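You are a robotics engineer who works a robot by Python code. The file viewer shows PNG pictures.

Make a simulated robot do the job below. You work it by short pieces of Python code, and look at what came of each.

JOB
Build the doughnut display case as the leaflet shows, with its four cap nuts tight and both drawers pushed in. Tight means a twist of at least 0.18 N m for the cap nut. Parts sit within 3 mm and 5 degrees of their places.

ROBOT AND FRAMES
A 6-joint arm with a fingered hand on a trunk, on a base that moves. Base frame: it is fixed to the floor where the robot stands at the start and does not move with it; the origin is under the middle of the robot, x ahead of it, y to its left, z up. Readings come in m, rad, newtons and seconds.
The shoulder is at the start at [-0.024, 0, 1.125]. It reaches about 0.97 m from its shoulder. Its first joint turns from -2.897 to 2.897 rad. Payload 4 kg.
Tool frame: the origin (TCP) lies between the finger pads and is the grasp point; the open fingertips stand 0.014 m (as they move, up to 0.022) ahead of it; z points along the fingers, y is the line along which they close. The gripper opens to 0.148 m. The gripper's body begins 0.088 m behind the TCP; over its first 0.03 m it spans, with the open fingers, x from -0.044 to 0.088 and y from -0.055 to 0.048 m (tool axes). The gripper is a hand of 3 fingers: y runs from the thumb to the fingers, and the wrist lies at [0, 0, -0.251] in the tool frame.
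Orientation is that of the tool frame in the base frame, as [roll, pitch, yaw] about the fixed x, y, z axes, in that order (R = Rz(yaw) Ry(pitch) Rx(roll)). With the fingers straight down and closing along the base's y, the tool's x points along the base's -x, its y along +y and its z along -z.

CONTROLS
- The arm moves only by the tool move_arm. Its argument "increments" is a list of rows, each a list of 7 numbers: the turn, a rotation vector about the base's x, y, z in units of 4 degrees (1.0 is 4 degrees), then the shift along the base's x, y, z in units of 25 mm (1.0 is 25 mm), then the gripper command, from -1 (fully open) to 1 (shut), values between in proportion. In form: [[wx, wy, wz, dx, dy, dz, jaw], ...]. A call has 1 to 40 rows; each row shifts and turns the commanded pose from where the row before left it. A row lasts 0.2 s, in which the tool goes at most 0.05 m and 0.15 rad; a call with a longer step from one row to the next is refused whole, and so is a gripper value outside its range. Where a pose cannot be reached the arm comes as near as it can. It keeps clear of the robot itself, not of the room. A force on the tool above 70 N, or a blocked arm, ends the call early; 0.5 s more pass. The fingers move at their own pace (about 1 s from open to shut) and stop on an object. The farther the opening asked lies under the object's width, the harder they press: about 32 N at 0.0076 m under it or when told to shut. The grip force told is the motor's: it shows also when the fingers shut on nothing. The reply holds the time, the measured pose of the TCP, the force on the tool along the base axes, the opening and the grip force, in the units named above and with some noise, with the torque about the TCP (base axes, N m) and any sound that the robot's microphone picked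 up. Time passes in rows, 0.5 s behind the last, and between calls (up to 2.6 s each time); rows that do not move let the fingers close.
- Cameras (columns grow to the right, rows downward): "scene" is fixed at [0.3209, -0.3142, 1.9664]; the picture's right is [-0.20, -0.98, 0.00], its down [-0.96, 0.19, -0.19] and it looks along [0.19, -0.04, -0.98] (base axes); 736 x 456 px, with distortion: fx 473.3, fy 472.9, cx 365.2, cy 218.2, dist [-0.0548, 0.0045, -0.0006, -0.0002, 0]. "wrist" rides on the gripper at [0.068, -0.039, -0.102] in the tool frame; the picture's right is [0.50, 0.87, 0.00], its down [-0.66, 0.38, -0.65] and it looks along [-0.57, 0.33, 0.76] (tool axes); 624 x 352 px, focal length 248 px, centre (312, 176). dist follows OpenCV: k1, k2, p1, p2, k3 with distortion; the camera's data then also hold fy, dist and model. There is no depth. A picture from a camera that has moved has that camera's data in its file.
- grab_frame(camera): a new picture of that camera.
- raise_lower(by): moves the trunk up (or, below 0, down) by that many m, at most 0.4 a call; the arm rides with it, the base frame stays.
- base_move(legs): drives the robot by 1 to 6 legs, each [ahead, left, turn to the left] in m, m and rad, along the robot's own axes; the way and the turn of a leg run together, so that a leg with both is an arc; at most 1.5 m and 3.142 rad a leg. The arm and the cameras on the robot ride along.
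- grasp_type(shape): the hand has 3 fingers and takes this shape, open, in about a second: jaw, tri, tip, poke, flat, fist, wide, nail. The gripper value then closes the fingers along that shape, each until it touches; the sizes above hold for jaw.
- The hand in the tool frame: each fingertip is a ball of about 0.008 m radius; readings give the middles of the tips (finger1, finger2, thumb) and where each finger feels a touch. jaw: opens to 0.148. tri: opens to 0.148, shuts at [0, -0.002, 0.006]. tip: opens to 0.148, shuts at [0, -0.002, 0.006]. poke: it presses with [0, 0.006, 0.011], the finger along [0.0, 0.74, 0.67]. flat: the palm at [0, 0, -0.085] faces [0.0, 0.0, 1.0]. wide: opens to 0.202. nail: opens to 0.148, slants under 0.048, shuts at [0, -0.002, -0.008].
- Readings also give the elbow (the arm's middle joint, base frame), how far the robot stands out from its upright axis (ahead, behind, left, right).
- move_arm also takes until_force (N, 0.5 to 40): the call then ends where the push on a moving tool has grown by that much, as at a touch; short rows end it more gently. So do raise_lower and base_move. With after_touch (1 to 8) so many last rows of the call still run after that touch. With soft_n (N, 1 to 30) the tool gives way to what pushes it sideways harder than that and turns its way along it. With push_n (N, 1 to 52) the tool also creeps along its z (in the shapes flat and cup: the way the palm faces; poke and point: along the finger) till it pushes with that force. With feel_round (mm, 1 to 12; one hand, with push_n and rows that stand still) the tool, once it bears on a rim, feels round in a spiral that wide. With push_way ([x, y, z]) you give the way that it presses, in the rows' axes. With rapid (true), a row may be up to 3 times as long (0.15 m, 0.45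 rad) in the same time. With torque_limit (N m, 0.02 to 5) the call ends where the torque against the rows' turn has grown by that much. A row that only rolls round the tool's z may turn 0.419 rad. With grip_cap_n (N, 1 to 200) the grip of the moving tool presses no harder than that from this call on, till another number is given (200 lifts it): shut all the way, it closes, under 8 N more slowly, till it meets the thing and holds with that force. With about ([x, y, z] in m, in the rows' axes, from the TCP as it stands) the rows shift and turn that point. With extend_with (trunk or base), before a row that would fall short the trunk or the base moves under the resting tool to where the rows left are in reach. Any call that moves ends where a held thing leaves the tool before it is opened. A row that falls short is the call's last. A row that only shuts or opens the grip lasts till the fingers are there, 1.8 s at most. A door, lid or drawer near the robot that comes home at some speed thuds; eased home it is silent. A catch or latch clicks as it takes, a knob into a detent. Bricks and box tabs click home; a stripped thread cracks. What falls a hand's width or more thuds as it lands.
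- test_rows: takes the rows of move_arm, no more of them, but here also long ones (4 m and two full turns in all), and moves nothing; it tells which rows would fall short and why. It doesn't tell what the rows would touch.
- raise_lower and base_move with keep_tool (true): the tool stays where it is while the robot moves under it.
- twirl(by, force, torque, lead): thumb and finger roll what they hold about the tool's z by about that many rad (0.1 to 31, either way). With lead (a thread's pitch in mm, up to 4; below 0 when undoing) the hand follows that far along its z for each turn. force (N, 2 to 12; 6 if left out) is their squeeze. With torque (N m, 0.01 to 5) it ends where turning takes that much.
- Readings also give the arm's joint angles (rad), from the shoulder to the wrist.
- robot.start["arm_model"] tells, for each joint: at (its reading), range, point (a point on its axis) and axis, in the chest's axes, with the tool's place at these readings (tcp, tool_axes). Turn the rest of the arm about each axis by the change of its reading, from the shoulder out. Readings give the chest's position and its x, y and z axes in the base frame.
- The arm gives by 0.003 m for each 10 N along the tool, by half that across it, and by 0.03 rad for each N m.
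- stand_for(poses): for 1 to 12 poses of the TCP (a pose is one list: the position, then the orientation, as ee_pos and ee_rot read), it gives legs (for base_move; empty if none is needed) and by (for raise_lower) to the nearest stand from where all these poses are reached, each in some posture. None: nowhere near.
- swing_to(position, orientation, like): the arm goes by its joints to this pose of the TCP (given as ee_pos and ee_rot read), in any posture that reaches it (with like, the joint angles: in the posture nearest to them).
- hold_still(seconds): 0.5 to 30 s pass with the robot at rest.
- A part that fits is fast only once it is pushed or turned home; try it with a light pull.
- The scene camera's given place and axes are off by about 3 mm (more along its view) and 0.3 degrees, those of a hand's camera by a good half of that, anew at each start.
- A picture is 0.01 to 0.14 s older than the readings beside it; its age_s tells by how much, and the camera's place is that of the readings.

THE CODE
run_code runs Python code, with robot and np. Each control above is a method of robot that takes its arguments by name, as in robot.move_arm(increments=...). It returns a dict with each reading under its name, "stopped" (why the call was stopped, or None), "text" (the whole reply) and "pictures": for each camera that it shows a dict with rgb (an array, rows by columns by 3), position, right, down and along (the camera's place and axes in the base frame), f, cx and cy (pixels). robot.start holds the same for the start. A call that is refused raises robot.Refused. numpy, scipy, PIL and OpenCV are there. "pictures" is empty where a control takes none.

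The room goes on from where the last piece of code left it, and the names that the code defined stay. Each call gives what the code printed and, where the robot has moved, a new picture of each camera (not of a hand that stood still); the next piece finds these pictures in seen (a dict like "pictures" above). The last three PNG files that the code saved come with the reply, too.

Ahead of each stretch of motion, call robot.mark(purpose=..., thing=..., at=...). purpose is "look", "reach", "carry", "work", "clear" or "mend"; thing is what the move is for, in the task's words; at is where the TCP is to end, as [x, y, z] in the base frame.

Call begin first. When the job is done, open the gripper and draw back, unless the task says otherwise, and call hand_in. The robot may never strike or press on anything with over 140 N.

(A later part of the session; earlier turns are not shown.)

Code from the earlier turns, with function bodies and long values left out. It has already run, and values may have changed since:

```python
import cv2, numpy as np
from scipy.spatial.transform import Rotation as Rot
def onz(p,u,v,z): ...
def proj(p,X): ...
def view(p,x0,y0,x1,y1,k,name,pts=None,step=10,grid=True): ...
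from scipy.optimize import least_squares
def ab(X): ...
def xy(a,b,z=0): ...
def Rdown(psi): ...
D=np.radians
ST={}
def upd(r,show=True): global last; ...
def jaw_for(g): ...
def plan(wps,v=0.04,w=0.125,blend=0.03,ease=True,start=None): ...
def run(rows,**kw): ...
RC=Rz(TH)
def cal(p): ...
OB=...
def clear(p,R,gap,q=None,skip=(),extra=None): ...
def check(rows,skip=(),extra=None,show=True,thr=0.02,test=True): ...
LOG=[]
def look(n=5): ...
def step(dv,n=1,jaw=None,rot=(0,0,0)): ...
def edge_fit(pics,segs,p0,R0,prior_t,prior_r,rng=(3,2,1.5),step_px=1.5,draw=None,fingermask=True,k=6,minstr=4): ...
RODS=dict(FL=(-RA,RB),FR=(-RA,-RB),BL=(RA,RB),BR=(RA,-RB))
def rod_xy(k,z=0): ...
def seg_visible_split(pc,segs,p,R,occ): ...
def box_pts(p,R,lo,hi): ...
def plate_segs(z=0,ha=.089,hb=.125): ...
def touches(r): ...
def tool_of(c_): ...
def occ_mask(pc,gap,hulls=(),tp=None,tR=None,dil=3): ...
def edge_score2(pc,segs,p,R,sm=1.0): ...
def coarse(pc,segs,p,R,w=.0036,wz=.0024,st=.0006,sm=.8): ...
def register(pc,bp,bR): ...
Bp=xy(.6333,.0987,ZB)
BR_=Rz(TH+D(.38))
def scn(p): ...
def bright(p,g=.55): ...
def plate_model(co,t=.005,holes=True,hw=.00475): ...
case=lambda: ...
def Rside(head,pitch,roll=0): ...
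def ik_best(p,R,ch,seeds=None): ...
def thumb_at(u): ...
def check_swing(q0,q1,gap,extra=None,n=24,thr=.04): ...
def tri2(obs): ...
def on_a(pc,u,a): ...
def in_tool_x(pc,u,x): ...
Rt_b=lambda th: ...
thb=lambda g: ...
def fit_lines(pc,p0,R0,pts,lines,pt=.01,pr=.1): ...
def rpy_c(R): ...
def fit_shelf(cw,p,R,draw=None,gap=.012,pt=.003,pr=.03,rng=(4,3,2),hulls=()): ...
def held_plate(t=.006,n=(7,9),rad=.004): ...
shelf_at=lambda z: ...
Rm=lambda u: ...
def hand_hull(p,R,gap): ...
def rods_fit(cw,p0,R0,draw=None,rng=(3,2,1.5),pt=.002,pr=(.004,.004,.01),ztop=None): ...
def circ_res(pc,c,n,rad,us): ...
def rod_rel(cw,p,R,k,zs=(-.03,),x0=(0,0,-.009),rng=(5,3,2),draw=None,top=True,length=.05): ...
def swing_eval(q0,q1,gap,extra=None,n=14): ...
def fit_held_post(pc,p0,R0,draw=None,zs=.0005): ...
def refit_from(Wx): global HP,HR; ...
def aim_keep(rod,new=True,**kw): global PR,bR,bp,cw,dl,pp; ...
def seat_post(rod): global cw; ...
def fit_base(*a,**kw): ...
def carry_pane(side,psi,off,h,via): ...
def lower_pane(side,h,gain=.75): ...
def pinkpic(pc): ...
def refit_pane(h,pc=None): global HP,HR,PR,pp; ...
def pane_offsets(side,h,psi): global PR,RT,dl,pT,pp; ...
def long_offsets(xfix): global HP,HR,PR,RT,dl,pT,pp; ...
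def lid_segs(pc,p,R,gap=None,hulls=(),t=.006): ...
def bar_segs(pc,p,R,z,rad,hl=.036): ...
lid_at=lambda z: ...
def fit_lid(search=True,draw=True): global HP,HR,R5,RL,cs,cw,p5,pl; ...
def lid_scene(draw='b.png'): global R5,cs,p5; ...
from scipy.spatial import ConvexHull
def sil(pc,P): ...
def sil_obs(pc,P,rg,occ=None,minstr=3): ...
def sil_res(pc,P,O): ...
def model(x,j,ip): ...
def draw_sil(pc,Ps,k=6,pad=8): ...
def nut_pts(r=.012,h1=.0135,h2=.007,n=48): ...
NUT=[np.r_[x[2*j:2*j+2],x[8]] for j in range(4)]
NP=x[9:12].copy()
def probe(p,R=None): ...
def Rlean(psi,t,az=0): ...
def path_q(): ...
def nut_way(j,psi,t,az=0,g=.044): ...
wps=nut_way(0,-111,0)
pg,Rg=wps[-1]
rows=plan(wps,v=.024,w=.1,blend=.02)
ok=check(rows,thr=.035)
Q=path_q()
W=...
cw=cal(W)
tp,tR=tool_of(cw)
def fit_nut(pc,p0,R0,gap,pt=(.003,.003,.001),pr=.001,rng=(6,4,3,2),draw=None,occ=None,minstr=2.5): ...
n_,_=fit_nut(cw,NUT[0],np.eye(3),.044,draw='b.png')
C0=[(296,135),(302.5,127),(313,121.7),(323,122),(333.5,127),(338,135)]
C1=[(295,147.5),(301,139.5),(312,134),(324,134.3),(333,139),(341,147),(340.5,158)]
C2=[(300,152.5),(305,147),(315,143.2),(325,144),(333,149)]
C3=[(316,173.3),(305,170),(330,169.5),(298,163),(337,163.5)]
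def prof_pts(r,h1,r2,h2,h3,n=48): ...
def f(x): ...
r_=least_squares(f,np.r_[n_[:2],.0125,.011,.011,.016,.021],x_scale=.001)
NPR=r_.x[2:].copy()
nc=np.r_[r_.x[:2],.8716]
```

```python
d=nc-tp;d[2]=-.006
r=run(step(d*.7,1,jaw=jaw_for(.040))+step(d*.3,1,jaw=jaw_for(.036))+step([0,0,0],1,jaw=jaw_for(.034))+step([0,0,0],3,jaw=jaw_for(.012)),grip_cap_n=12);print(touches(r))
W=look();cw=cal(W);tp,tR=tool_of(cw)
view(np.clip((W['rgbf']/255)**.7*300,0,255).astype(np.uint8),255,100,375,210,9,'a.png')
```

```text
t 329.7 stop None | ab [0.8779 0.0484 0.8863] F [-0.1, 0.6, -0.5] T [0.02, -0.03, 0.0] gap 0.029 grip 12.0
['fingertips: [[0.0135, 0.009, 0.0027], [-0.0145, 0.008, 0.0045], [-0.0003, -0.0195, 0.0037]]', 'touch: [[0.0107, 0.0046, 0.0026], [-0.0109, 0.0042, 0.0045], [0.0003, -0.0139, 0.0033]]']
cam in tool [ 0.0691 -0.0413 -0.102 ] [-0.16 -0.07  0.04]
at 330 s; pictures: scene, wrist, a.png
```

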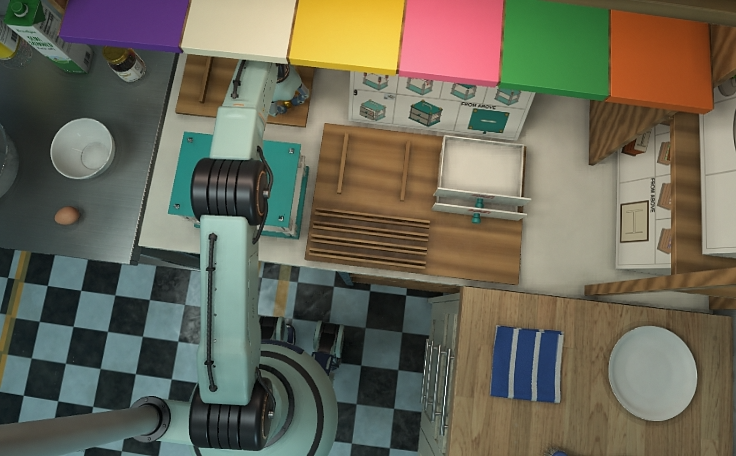

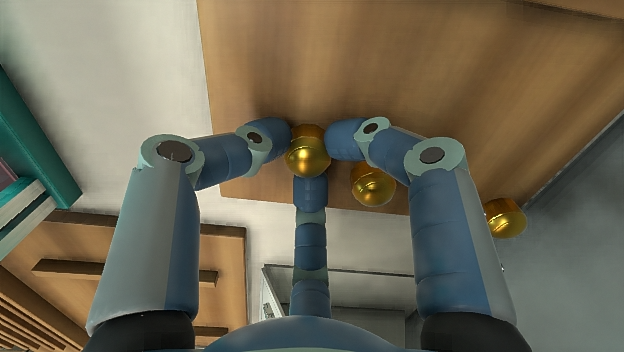

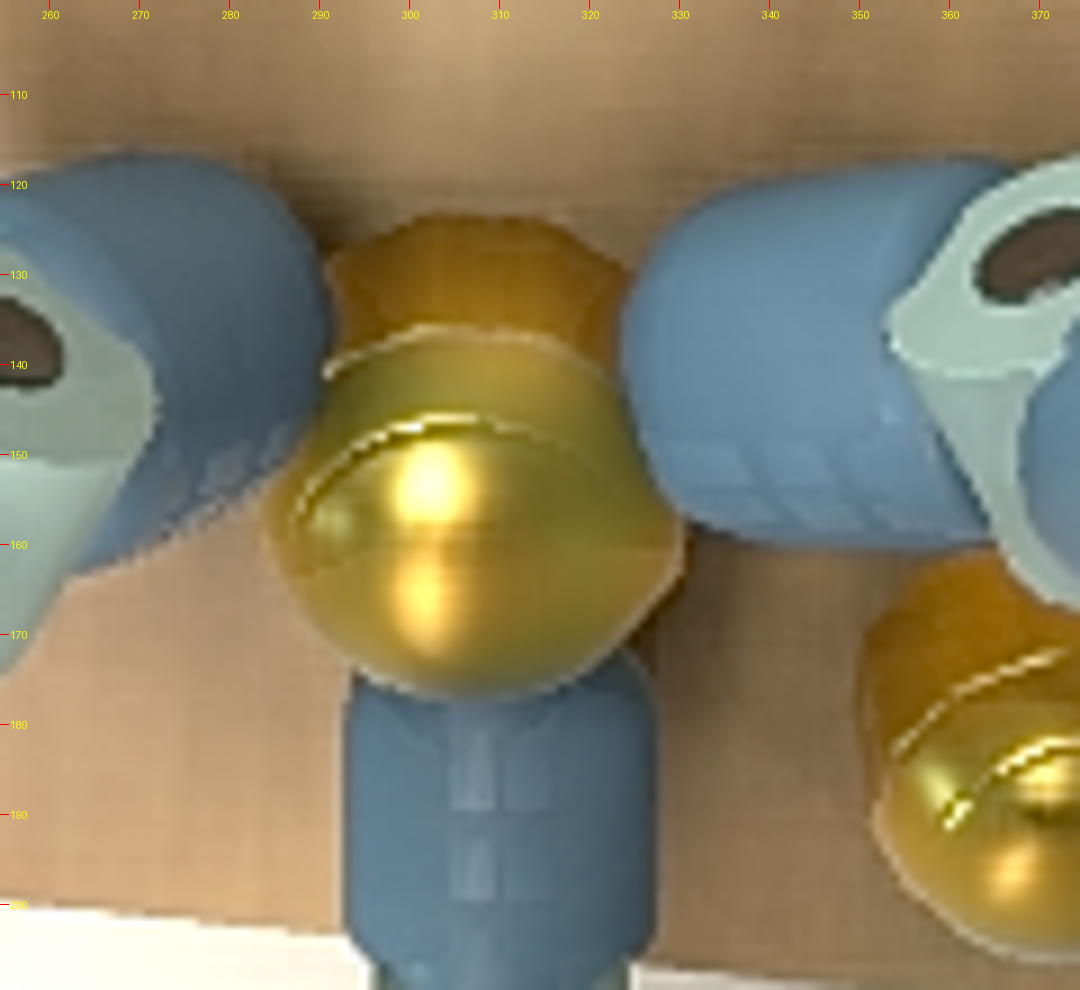

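```python
def nut_segs(co):
    r,h1,r2,h2,h3=NPR;az=np.arctan2(co[1],co[0]);S=[]
    def arc(rr,z,half,n):
        an=az+np.linspace(-half,half,n+1);P=np.stack([rr*np.cos(an),rr*np.sin(an),np.full(n+1,z)],1);return [(P[i],P[i+1]) for i in range(n)]
    S+=arc(r-.0001,0,D(42),4)+arc(r-.0001,h1,D(42),4)+arc(r2,h2,D(45),4)
    P=prof_pts(*NPR,n=24);v=P-co;d=-co/np.linalg.norm(co);e1=np.cross(d,[0,0,1]);e1/=np.linalg.norm(e1);e2=np.cross(d,e1)
    U=np.stack([v@e1/(v@d),v@e2/(v@d)],1);H=ConvexHull(U).vertices
    for i,j in zip(H,np.roll(H,-1)):
        if min(P[i,2],P[j,2])>h1+1e-4 or (max(P[i,2],P[j,2])>h1+1e-4): S.append((P[i],P[j]))
    return S
def meas_nut(pc,p0,R0,pt=(.002,.002,.001),pr=(.002,.002,.0001),rng=(4,3,2,1.3),draw='a.png'):
    q=dict(pc);q['rgbf']=(pc['rgbf']/255)**.7*300
    return edge_fit([q],nut_segs(R0.T@(pc['position']-p0)),p0,R0,pt,pr,rng=rng,draw=draw,fingermask=False,k=9,minstr=3,step_px=1.)
nc2,Rn=meas_nut(cw,np.r_[(tp+tR@[0,-.001,0])[:2],.8716],np.eye(3),pt=(.002,.002,.0003));HP,HR=tR.T@(nc2-tp),tR.T@Rn;print(HP*1e3,np.degrees(HR[:2,2]),edge_fit.info)
OB.pop('nut0');ZL=1.0262;ZS=1.0375
def held_nut(): return np.array([[*(HP+HR@[0,0,.0105]),.0135]])
def nut_over(rod,z,psi):
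    Rn=HR.copy();R0=Rdown(D(psi));u=R0@HR[:,2];ax=np.cross(u,[0,0,1.]);R=Rot.from_rotvec(ax/max(np.linalg.norm(ax),1e-9)*np.arccos(np.clip(u[2],-1,1))).as_matrix()@R0
    return np.r_[rod_xy(rod)[:2],z]-R@HP,R
ph,Rh=nut_over('BL',ZS+.006,0);p0=ST['p'];b=ab(p0)[1]
wps=[(p0+xy(-.002,0,.010),Rlean(-111,5)),(p0+xy(-.012,.002,.028),Rlean(-108,15)),(xy(.845,b+.015,.962),Rlean(-95,26)),(xy(.82,.10,1.06),Rlean(-70,33)),(xy(.74,.18,1.088),Rlean(-25,17)),(ph+[0,0,.012],Rh),(ph,Rh)]
rows=plan(wps,v=.026,w=.12,blend=.02);ok=check(rows,thr=.035,extra=held_nut(),skip=['tray2','counter']);Q=path_q();print([round(clear(p,R,.03,q)['awning'][0]*1e3) for (p,R),q in zip(plan.poses,Q)])
```

```text
[ 1.5594 -2.7754 14.7254] [-0.1849  0.3042] (88, 0.34912226563388216)
rows 22 ik 0.0 q [-0.39  0.38  0.    1.54 -0.05  1.09 -1.14] step 0.21 | every row is in reach | near: {'awning': (9, 'wrist', 20), 'rodBL': (3, 'held', 21), 'setBL': (18, 'held', 21), 'setL1': (22, 'held', 21), 'setB1': (22, 'held', 21), 'nut1': (16, 'f2', 0), 'lid': (13, 'held', 21)}
min j6 0.36 min j4 1.08 j5 -0.37 -0.01 j7 -1.14 0.44
[22, 18, 25, 28, 34, 32, 23, 22, 28, 31, 32, 33, 32, 33, 35, 38, 37, 33, 24, 15, 9, 9]
at 330 s; pictures: scene, wrist, a.png
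```

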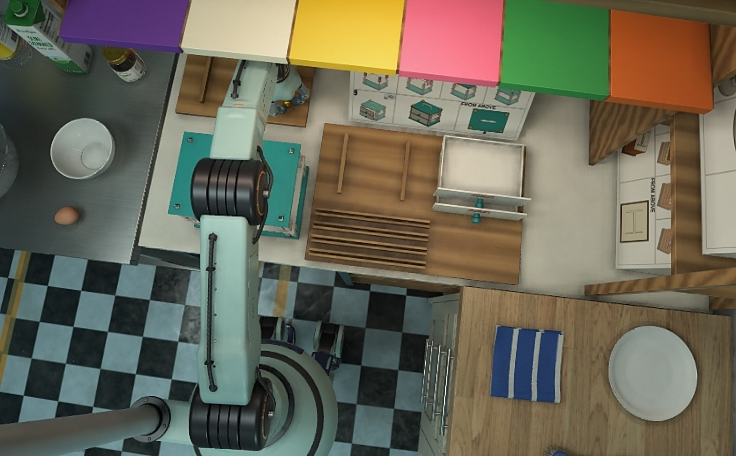

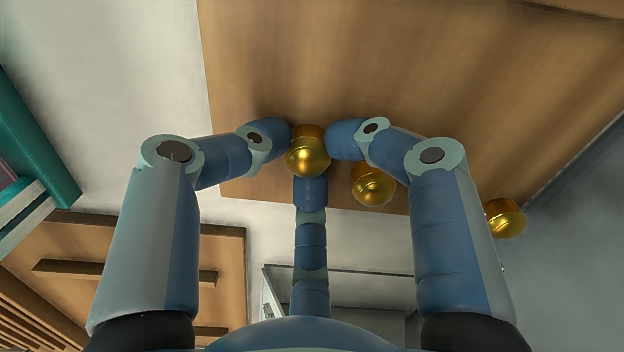

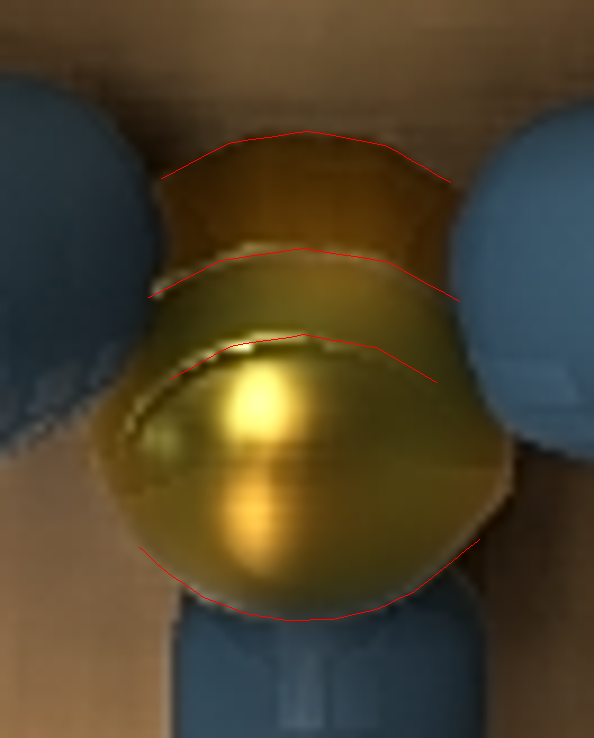

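```python
WNg=W
robot.mark(purpose='carry',thing='cap nut',at=list(nut_over('BL',ZL,0)[0]))
r=run(rows);print(touches(r));W=look();cw=cal(W);tp,tR=tool_of(cw)
n2,Rn=meas_nut(cw,tp+tR@HP,tR@HR,pt=(.002,.002,.0005));print(tR.T@(n2-tp)*1e3,edge_fit.info)
view(np.clip((W['rgbf']/255)**.7*300,0,255).astype(np.uint8),255,80,375,190,9,'b.png')
```

```text
t 334.5 stop None | ab [0.7069 0.2107 1.059 ] F [0.1, -0.3, -1.0] T [0.02, 0.03, 0.0] gap 0.0291 grip 12.1
['fingertips: [[0.0137, 0.0079, 0.0035], [-0.0145, 0.0097, 0.0039], [-0.0003, -0.0195, 0.0037]]', 'touch: [[0.0099, 0.004, 0.003], [-0.0102, 0.0043, 0.0038], [0.0002, -0.0136, 0.0032]]']
cam in tool [ 0.0686 -0.0383 -0.101 ] [-0.26 -0.05  0.06]
[ 1.2622 -3.2208 15.0425] (88, 0.4557481148535133)
at 334 s; pictures: scene, wrist, a.png, b.png
```

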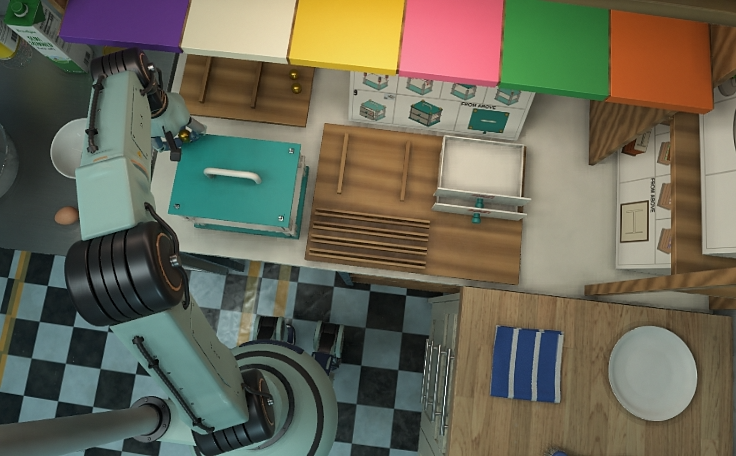

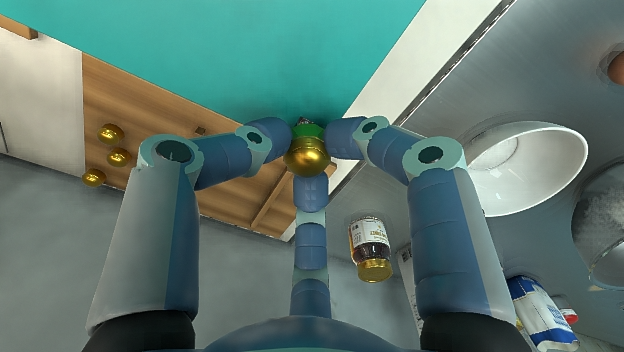

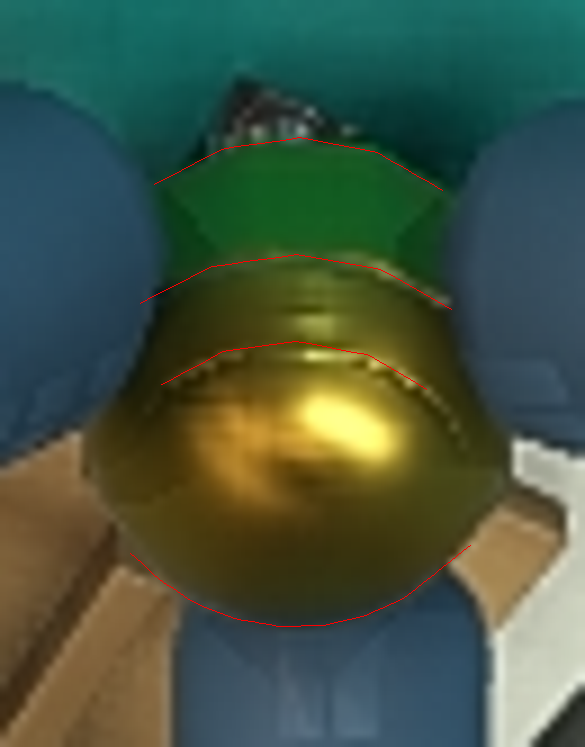

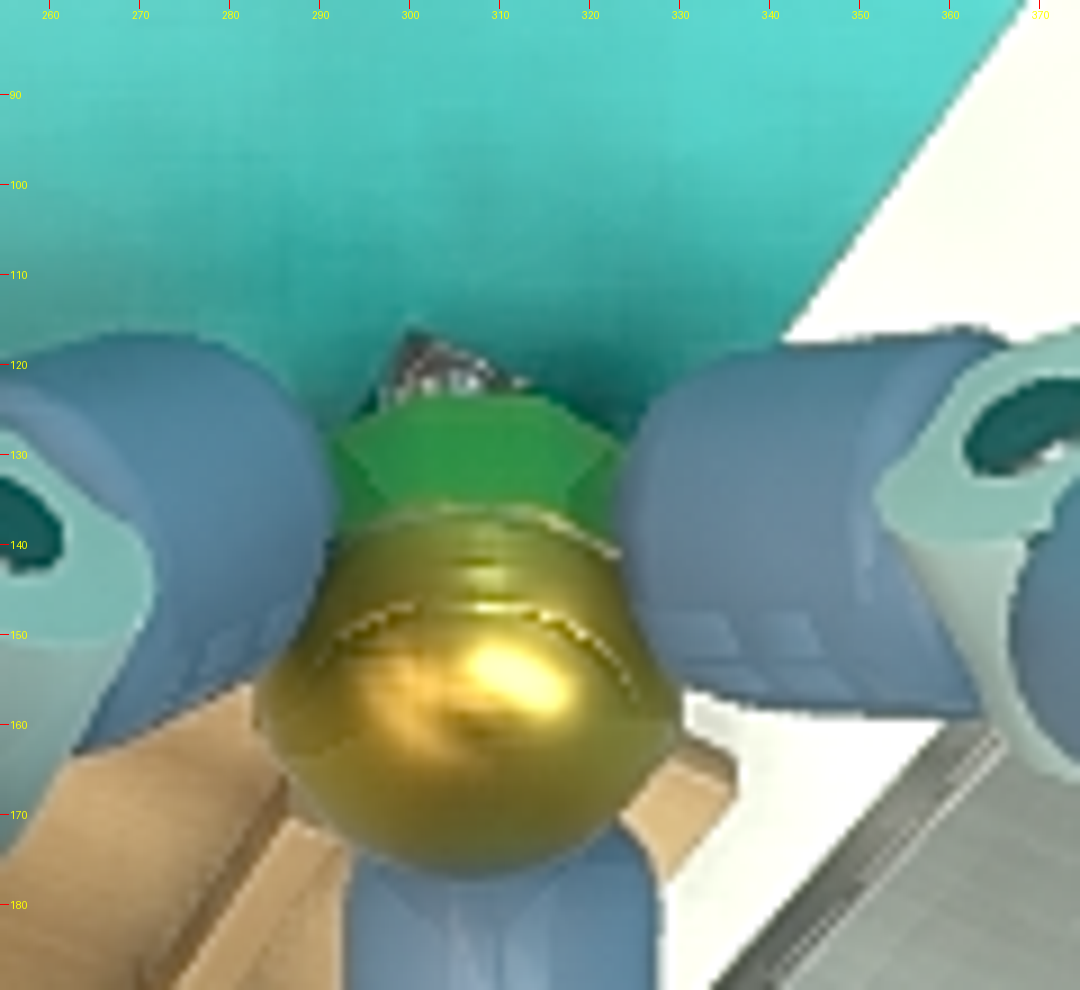

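```python
LP0=np.r_[Bp[:2],ZL]
def lid_corner_fit(pc,gap,extra=(),draw='b.png'):
    co=BR_.T@(pc['position']-LP0)
    S=[s_ for s_ in plate_segs(0) if (co-s_[0])@np.cross(s_[1]-s_[0],[0,0,1])<0]
    S+=[s_ for s_ in plate_model(co,t=.006) if abs(s_[0][0])<.085 and abs(s_[0][1])<.12]
    hulls=[box_pts(LP0,BR_,(-.008,-.06,0),(.008,.06,.047))]+list(extra)
    for k in RODS:
        hulls.append(box_pts(LP0+BR_@[*RODS[k],0],BR_,(-.013,-.013,0),(.013,.013,.021)) if k in DONE else box_pts(LP0+BR_@[*RODS[k],0],BR_,(-.0025,-.0025,0),(.0025,.0025,.012)))
    S=seg_visible_split(pc,S,LP0,BR_,occ_mask(pc,gap,hulls,dil=1))
    return edge_fit([pc],S,LP0,BR_,(.002,.002,.0004),(.0015,.0015,.004),rng=(5,3,2,1.3),draw=draw,fingermask=False,k=3)
DONE=[]
# stud in the lid's hole, from the picture taken when the lid was let go
Wl_=cal(LOG[89]) if False else cal([x for x in LOG if abs(x['tp'][2]-1.0589)<.0006 and abs(ab(x['tp'])[1]-.0986)<.002][0])
hole=np.array([onz(Wl_,*u,1.0255) for u in((545.3,22),(557,34.7),(568.7,-.3))]);hc=(hole[1]+hole[2])/2
for dz in(0,-.0005,-.001,-.0015):
    rod=np.array([onz(Wl_,*u,1.0255+dz) for u in((548.7,19.5),(557,28.7),(566.7,2.3))]);print(dz,((rod[1]+rod[2])/2-hc)@BR_*1e3,np.linalg.norm(rod[0]-rod[1]),np.linalg.norm(rod[0]-rod[2]))
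lp,lR=lid_corner_fit(cw,.024,[nut_pts(*NP)@(tR@HR).T+n2]);print(ab(lp),rpy_c(lR),edge_fit.info)
st=lp+lR@[*RODS['BL'],0];print('hole corner',proj(cw,st+lR@[-.00475,-.00475,0]),'stud - nut',(st-n2)@RC*1e3,' by fingertips',(st-(tp+tR@[0,-.002,.017]))@RC*1e3)
```

```text
0 [-1.1397  0.2087  0.    ] 0.006888694883597216 0.007381501496838898
-0.0005 [-0.7624  0.3488 -0.5   ] 0.006914353259553769 0.007408995433459737
-0.001 [-0.385   0.4889 -1.    ] 0.006940011635510321 0.007436489370080575
-0.0015 [-0.0077  0.629  -1.5   ] 0.006965670011466874 0.007463983306701393
[0.6348 0.0985 1.0263] [ 0.04 -0.01  0.19] (134, 0.05881133025125973)
hole corner [299.8674 116.3707] stud - nut [  0.2562  -2.3471 -17.078 ]  by fingertips [ -1.0147  -3.5974 -15.1478]
at 334 s; pictures: b.png
```

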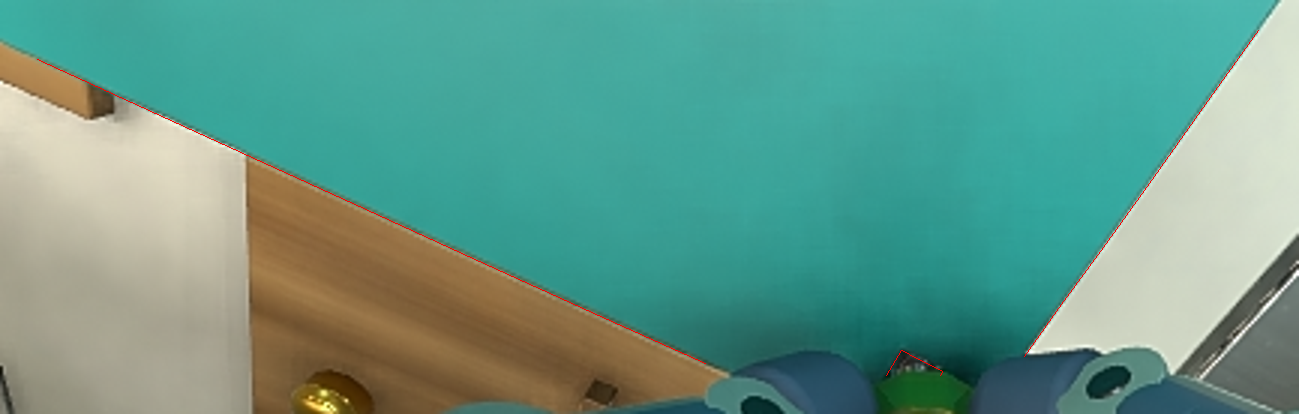

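```python
r=run(step(xy(-.0006,-.0023,-.002))+step([0,0,-.001])+step([0,0,-.0156],13),until_force=3.5);print(touches(r))
W=look();cw=cal(W);tp,tR=tool_of(cw)
n2,Rn=meas_nut(cw,tp+tR@HP,tR@HR,pt=(.002,.002,.0005));print(tR.T@(n2-tp)*1e3,edge_fit.info)
lp,lR=lid_corner_fit(cw,.024,[nut_pts(*NP)@(tR@HR).T+n2],draw=None);st=lp+lR@[*RODS['BL'],0];print('stud - nut',(st-n2)@RC*1e3)
view(np.clip((W['rgbf']/255)**.7*300,0,255).astype(np.uint8),255,80,375,190,9,'b.png')
```

```text
t 337.6 stop stopped in row 13: the force on the tool changed by as much as was asked; the commanded pose now lies on the row's line, as far along as the tool got | ab [0.7059 0.2083 1.0443] F [-1.3, 1.4, 0.5] T [-0.01, 0.01, -0.04] gap 0.0293 grip 12.4
['fingertips: [[0.0151, 0.0079, 0.0037], [-0.015, 0.008, 0.0035], [-0.0003, -0.0195, 0.0037]]', 'touch: [[0.011, 0.0053, 0.0028], [-0.0113, 0.0036, 0.0024], [0.0001, -0.0142, 0.0041]]']
cam in tool [ 0.069  -0.0384 -0.1021] [-0.25 -0.1  -0.07]
[ 1.8684 -3.1094 14.8606] (85, 0.34062052233739054)
stud - nut [ 1.2572 -0.3844 -3.8455]
at 338 s; pictures: scene, wrist, a.png, b.png
```

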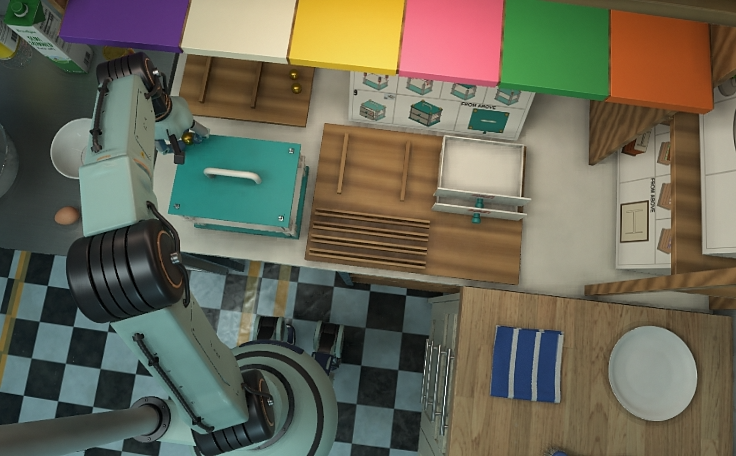

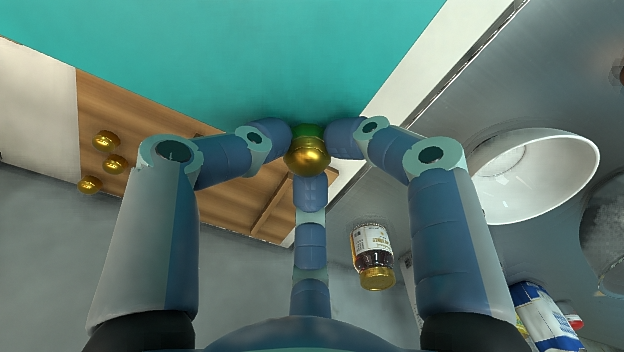

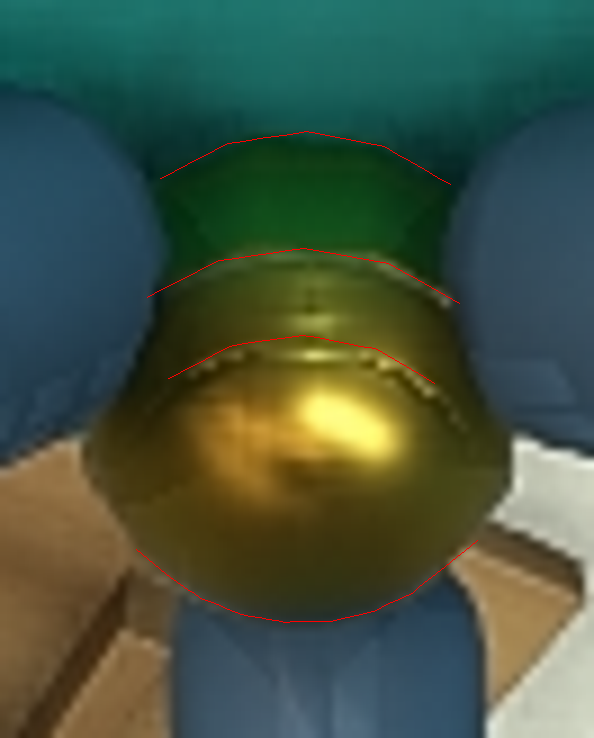

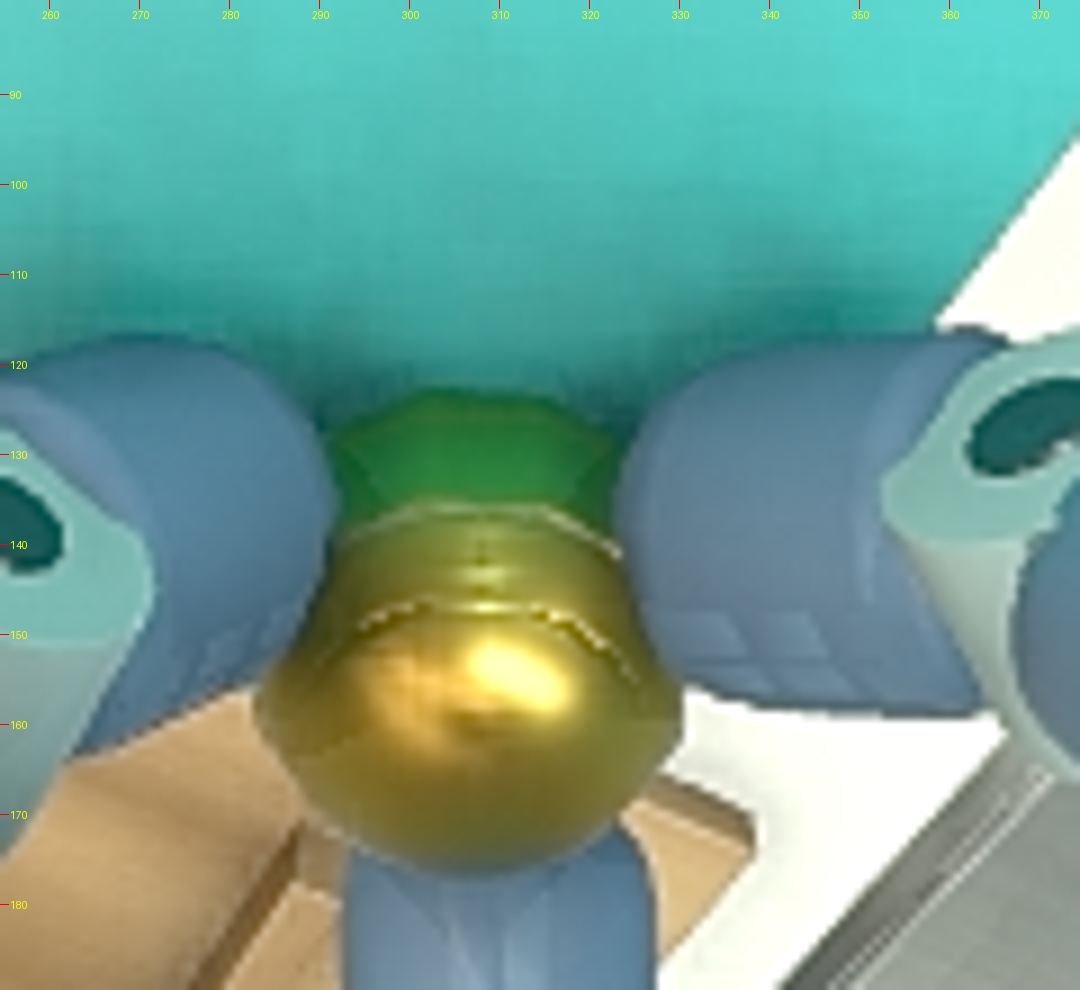

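```python
robot.mark(purpose='work',thing='cap nut',at=list(ST['p']+[0,0,-.003]))
r=run(step([0,0,0],1,jaw=jaw_for(.034))+step(xy(0,0,-.0018),1,jaw=jaw_for(.034)))
r=upd(robot.twirl(by=6.3,force=8,torque=.24,lead=1.0));print(r['text'])
W=look()
```

```text
t 339.4 stop None | ab [0.7054 0.2083 1.0436] F [0.7, 0.7, -0.6] T [-0.01, 0.0, -0.02] gap 0.0321 grip 0.0
t 359.2 stop None | ab [0.7065 0.2063 1.0432] F [-0.2, -0.1, -0.1] T [0.01, 0.02, -0.01] gap 0.0314 grip 0.0
clock: 359.2
ee_pos: [0.7356, -0.0246, 1.0432]
ee_rot: [-3.132, -0.008, -0.334]
ft_force: [-0.2, -0.1, -0.1]
mean force: [0.12, 0.11, 0.02]
ft_torque: [0.01, 0.02, -0.01]
finger_gap: 0.0314
gripper_force: 0.0
shape: tip
fingertips: [[0.0199, 0.0115, 0.0047], [-0.0197, 0.0121, 0.0055], [-0.0005, -0.0225, 0.0053]]
joint angles: [-0.391, 0.398, 0.0, 1.567, -0.052, 1.044, 2.019]
elbow: [0.4156, -0.0601, 1.4311]
trunk travel left (down, up): [-0.275, 0.042]
robot x, y, heading: [0.2179, -0.0677, -0.304]
stands out: [0.574, 0.278, 0.36, 0.26]
chest position: [0.168, -0.053, 1.1294]
chest axes: [[0.9467, -0.2938, -0.1322], [0.2964, 0.9551, 0.0], [0.1263, -0.0392, 0.9912]]
stops so far: 1
fingers rolled: 6.301
strokes: 3
cam in tool [ 0.0659 -0.0404 -0.1002] [-0.26  0.06  0.12]
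at 359 s; pictures: scene, wrist
```

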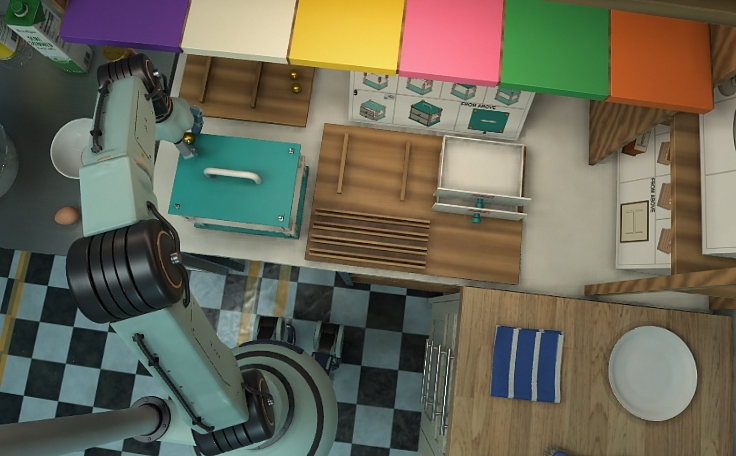

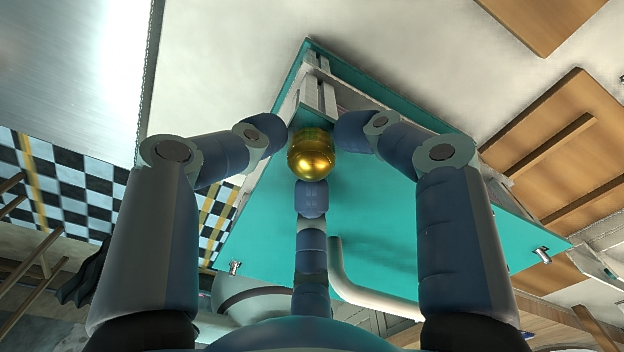

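```python
def nut_gap(rod,draw=True):
    global cw
    cw=cal(LOG[-1]);tp,tR=tool_of(cw)
    lp,lR=lid_corner_fit(cw,.032,[nut_pts(*NP)+np.r_[rod_xy(rod)[:2],ZL+.002]],draw='b.png' if draw else None);st=lp+lR@([*RODS[rod],0]+STO.get(rod,np.zeros(3)))
    n2,Rn=meas_nut(cw,st+[0,0,.002],np.eye(3),pt=(.0003,.0003,.003),draw='a.png' if draw else None)
    print('lid',ab(lp),rpy_c(lR),'nut - stud foot',((n2-st)@RC*1e3).round(2),'nut in tool',(tR.T@(n2-tp)*1e3).round(1),edge_fit.info);return n2,st
STO={'BL':np.array([-.0005,.0004,0])}
n2,st=nut_gap('BL')
view(np.clip((W['rgbf']/255)**.7*300,0,255).astype(np.uint8),255,80,375,190,9,'c.png')
```

```text
lid [0.6343 0.098  1.0261] [-0.03 -0.04  0.28] nut - stud foot [0.09 0.56 3.07] nut in tool [ 1.8 -0.4 12.7] (89, 0.3885610966830563)
at 359 s; pictures: b.png, a.png, c.png
```

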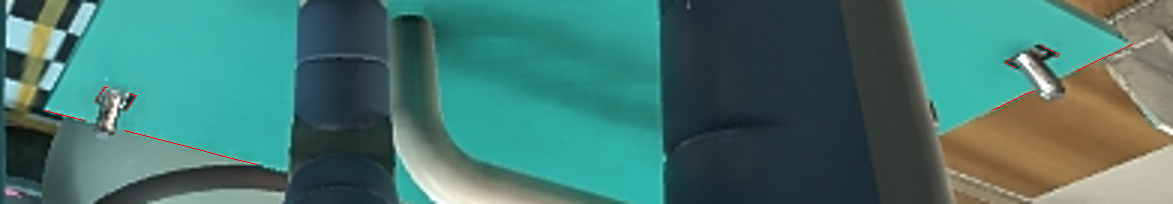

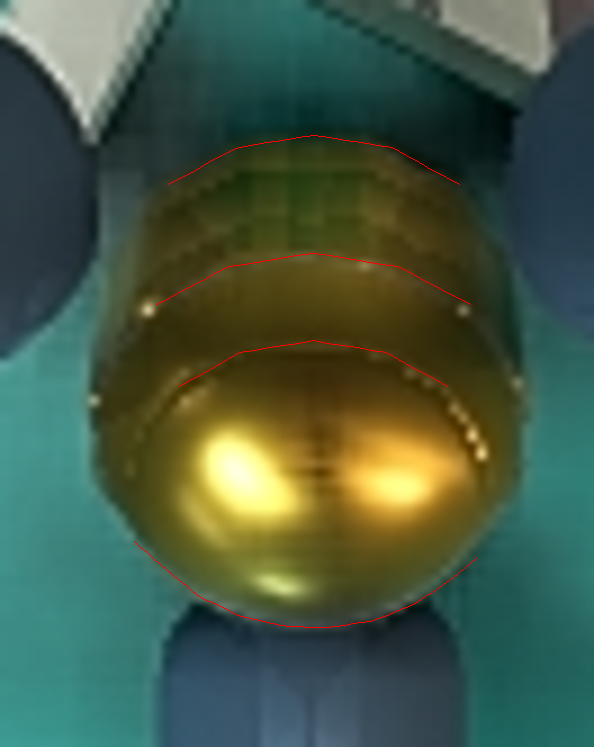

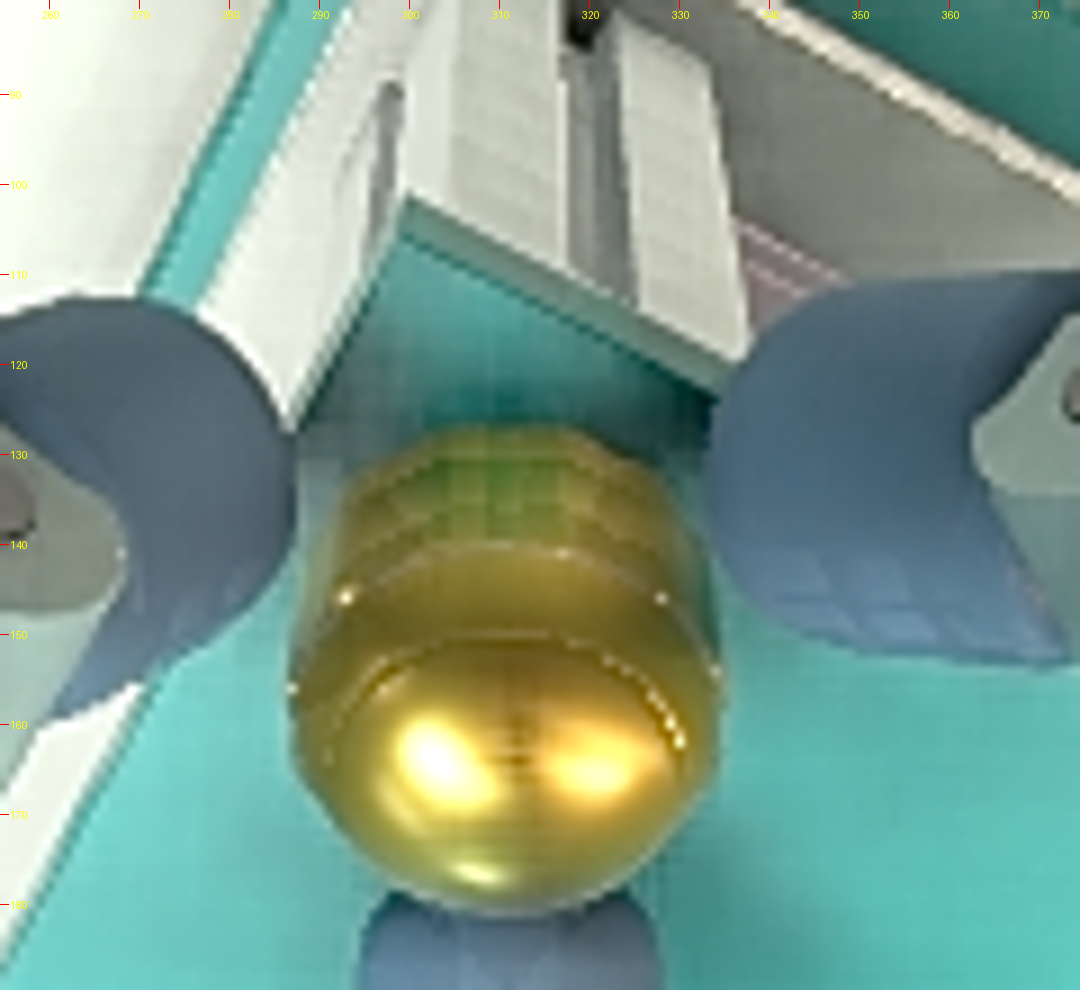

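```python
def lid_corner_fit(pc,gap,extra=(),draw='b.png'):
    co=BR_.T@(pc['position']-LP0)
    S=[s_ for s_ in plate_model(co,t=.006) if s_[0][2]==0 and s_[1][2]==0]
    hulls=[box_pts(LP0,BR_,(-.008,-.06,0),(.008,.06,.047))]+list(extra)
    for k in RODS:
        hulls.append(box_pts(LP0+BR_@[*RODS[k],0],BR_,(-.012,-.012,0),(.012,.012,.021)) if k in DONE else box_pts(LP0+BR_@[*RODS[k],0],BR_,(-.0025,-.0025,0),(.0025,.0025,.012)))
    S+=[s_ for s_ in plate_model(co,t=.006,holes=False) if not(s_[0][2]==0 and s_[1][2]==0)]
    S=seg_visible_split(pc,S,LP0,BR_,occ_mask(pc,gap,hulls,dil=0))
    p0=coarse(pc,S,LP0,BR_,w=.003,wz=0.0,sm=.6)
    return edge_fit([pc],S,p0,BR_,(.002,.002,.0006),(.0015,.0015,.004),rng=(2,1.5,1.2),draw=draw,fingermask=False,k=3)
n2,st=nut_gap('BL')
for h in(0,.001,.002,.003):
    X=onz(cw,311,126.3,st[2]+h);print(h,np.linalg.norm((X-st)[:2]))
```

```text
lid [0.6339 0.0981 1.026 ] [-0.11 -0.06  0.38] nut - stud foot [0.53 0.27 3.05] nut in tool [ 1.7 -0.4 12.9] (92, 0.4118278915557465)
0 0.011792172411066764
0.001 0.012347673269350386
0.002 0.012903183178571644
0.003 0.013458701017993933
at 359 s; pictures: b.png, a.png
```

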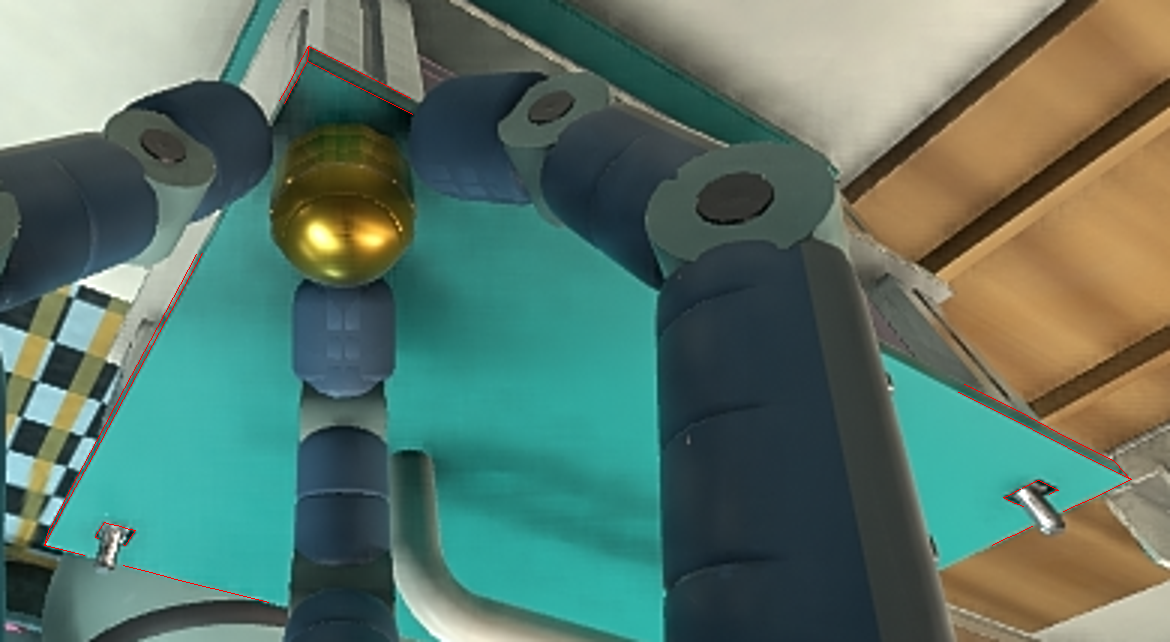

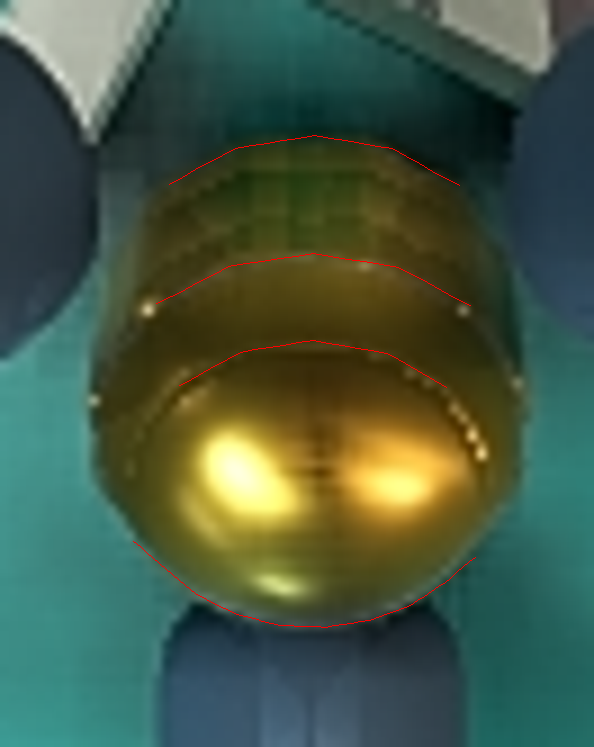

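```python
r=upd(robot.twirl(by=15,force=8,torque=.24,lead=1.0));print([l for l in r['text'].split('\n') if not l.startswith(('chest','stands','trunk','robot x','elbow'))])
W=look();n2,st=nut_gap('BL')
```

```text
t 429.8 stop None | ab [0.7048 0.2063 1.0432] F [-0.1, 0.9, -0.2] T [-0.01, 0.05, 0.01] gap 0.0259 grip 0.1
['clock: 429.8', 'ee_pos: [0.734, -0.024, 1.0432]', 'ee_rot: [-3.132, -0.012, -0.855]', 'ft_force: [-0.1, 0.9, -0.2]', 'mean force: [-0.05, 0.4, -0.92]', 'ft_torque: [-0.01, 0.05, 0.01]', 'finger_gap: 0.0259', 'gripper_force: 0.1', 'shape: tip', 'fingertips: [[0.0174, 0.0055, 0.0055], [-0.0152, 0.0108, 0.0043], [-0.0003, -0.0187, 0.0053]]', 'joint angles: [-0.393, 0.391, 0.0, 1.576, -0.063, 1.035, 2.545]', 'stops so far: 1', 'fingers rolled: 13.09', 'strokes: 8']
cam in tool [ 0.0672 -0.0384 -0.1014] [-0.14 -0.05 -0.03]
lid [0.6336 0.0986 1.0261] [-0.08 -0.04  0.37] nut - stud foot [0.36 0.05 0.66] nut in tool [ 0.9 -2.  16.2] (87, 0.3674454731095621)
at 430 s; pictures: scene, wrist, b.png, a.png
```

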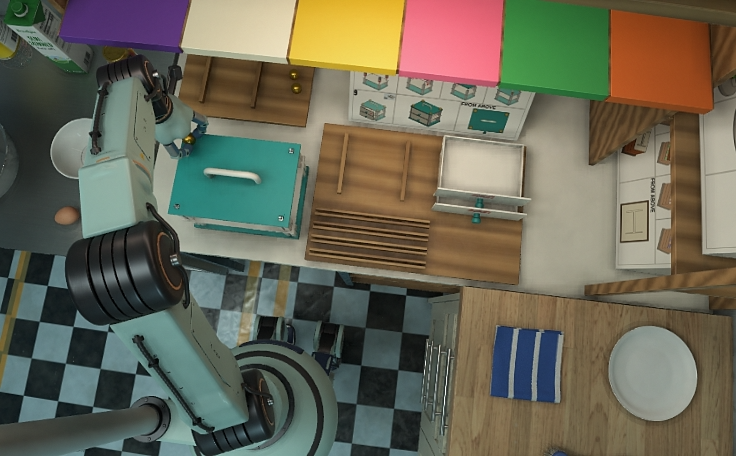

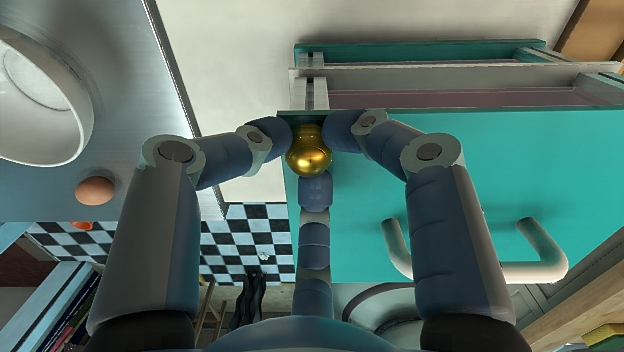

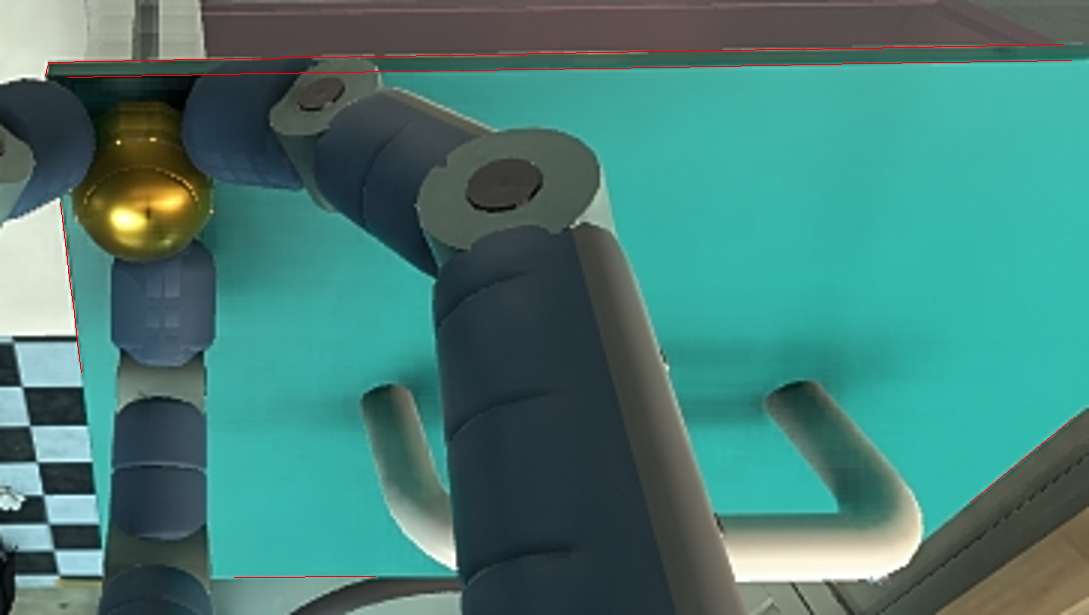

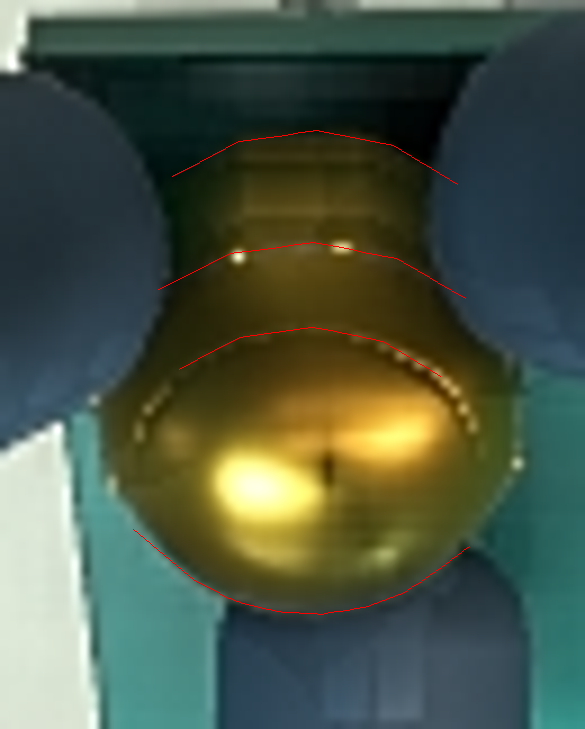

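```python
print({k:v for k,v in r.items() if k not in('pictures','text')});print(r['text'][-400:])
```

```text
{'stopped': None, 'clock': 429.8, 'ee_pos': [0.734, -0.024, 1.0432], 'ee_rot': [-3.132, -0.012, -0.855], 'ft_force': [-0.1, 0.9, -0.2], 'mean force': [-0.05, 0.4, -0.92], 'ft_torque': [-0.01, 0.05, 0.01], 'finger_gap': 0.0259, 'gripper_force': 0.1, 'shape': 'tip', 'fingertips': [[0.0174, 0.0055, 0.0055], [-0.0152, 0.0108, 0.0043], [-0.0003, -0.0187, 0.0053]], 'joint angles': [-0.393, 0.391, 0.0, 1.576, -0.063, 1.035, 2.545], 'elbow': [0.4122, -0.0588, 1.4328], 'trunk travel left (down, up)': [-0.275, 0.042], 'robot x, y, heading': [0.2179, -0.0677, -0.304], 'stands out': [0.586, 0.278, 0.36, 0.26], 'chest position': [0.168, -0.053, 1.1294], 'chest axes': [[0.9467, -0.2938, -0.1323], [0.2964, 0.9551, 0.0], [0.1263, -0.0392, 0.9912]], 'stops so far': 1, 'fingers rolled': 13.09, 'strokes': 8}
gles: [-0.393, 0.391, 0.0, 1.576, -0.063, 1.035, 2.545]
elbow: [0.4122, -0.0588, 1.4328]
trunk travel left (down, up): [-0.275, 0.042]
robot x, y, heading: [0.2179, -0.0677, -0.304]
stands out: [0.586, 0.278, 0.36, 0.26]
chest position: [0.168, -0.053, 1.1294]
chest axes: [[0.9467, -0.2938, -0.1323], [0.2964, 0.9551, 0.0], [0.1263, -0.0392, 0.9912]]
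stops so far: 1
fingers rolled: 13.09
strokes: 8
at 430 s; pictures: none, as the robot has not moved
```

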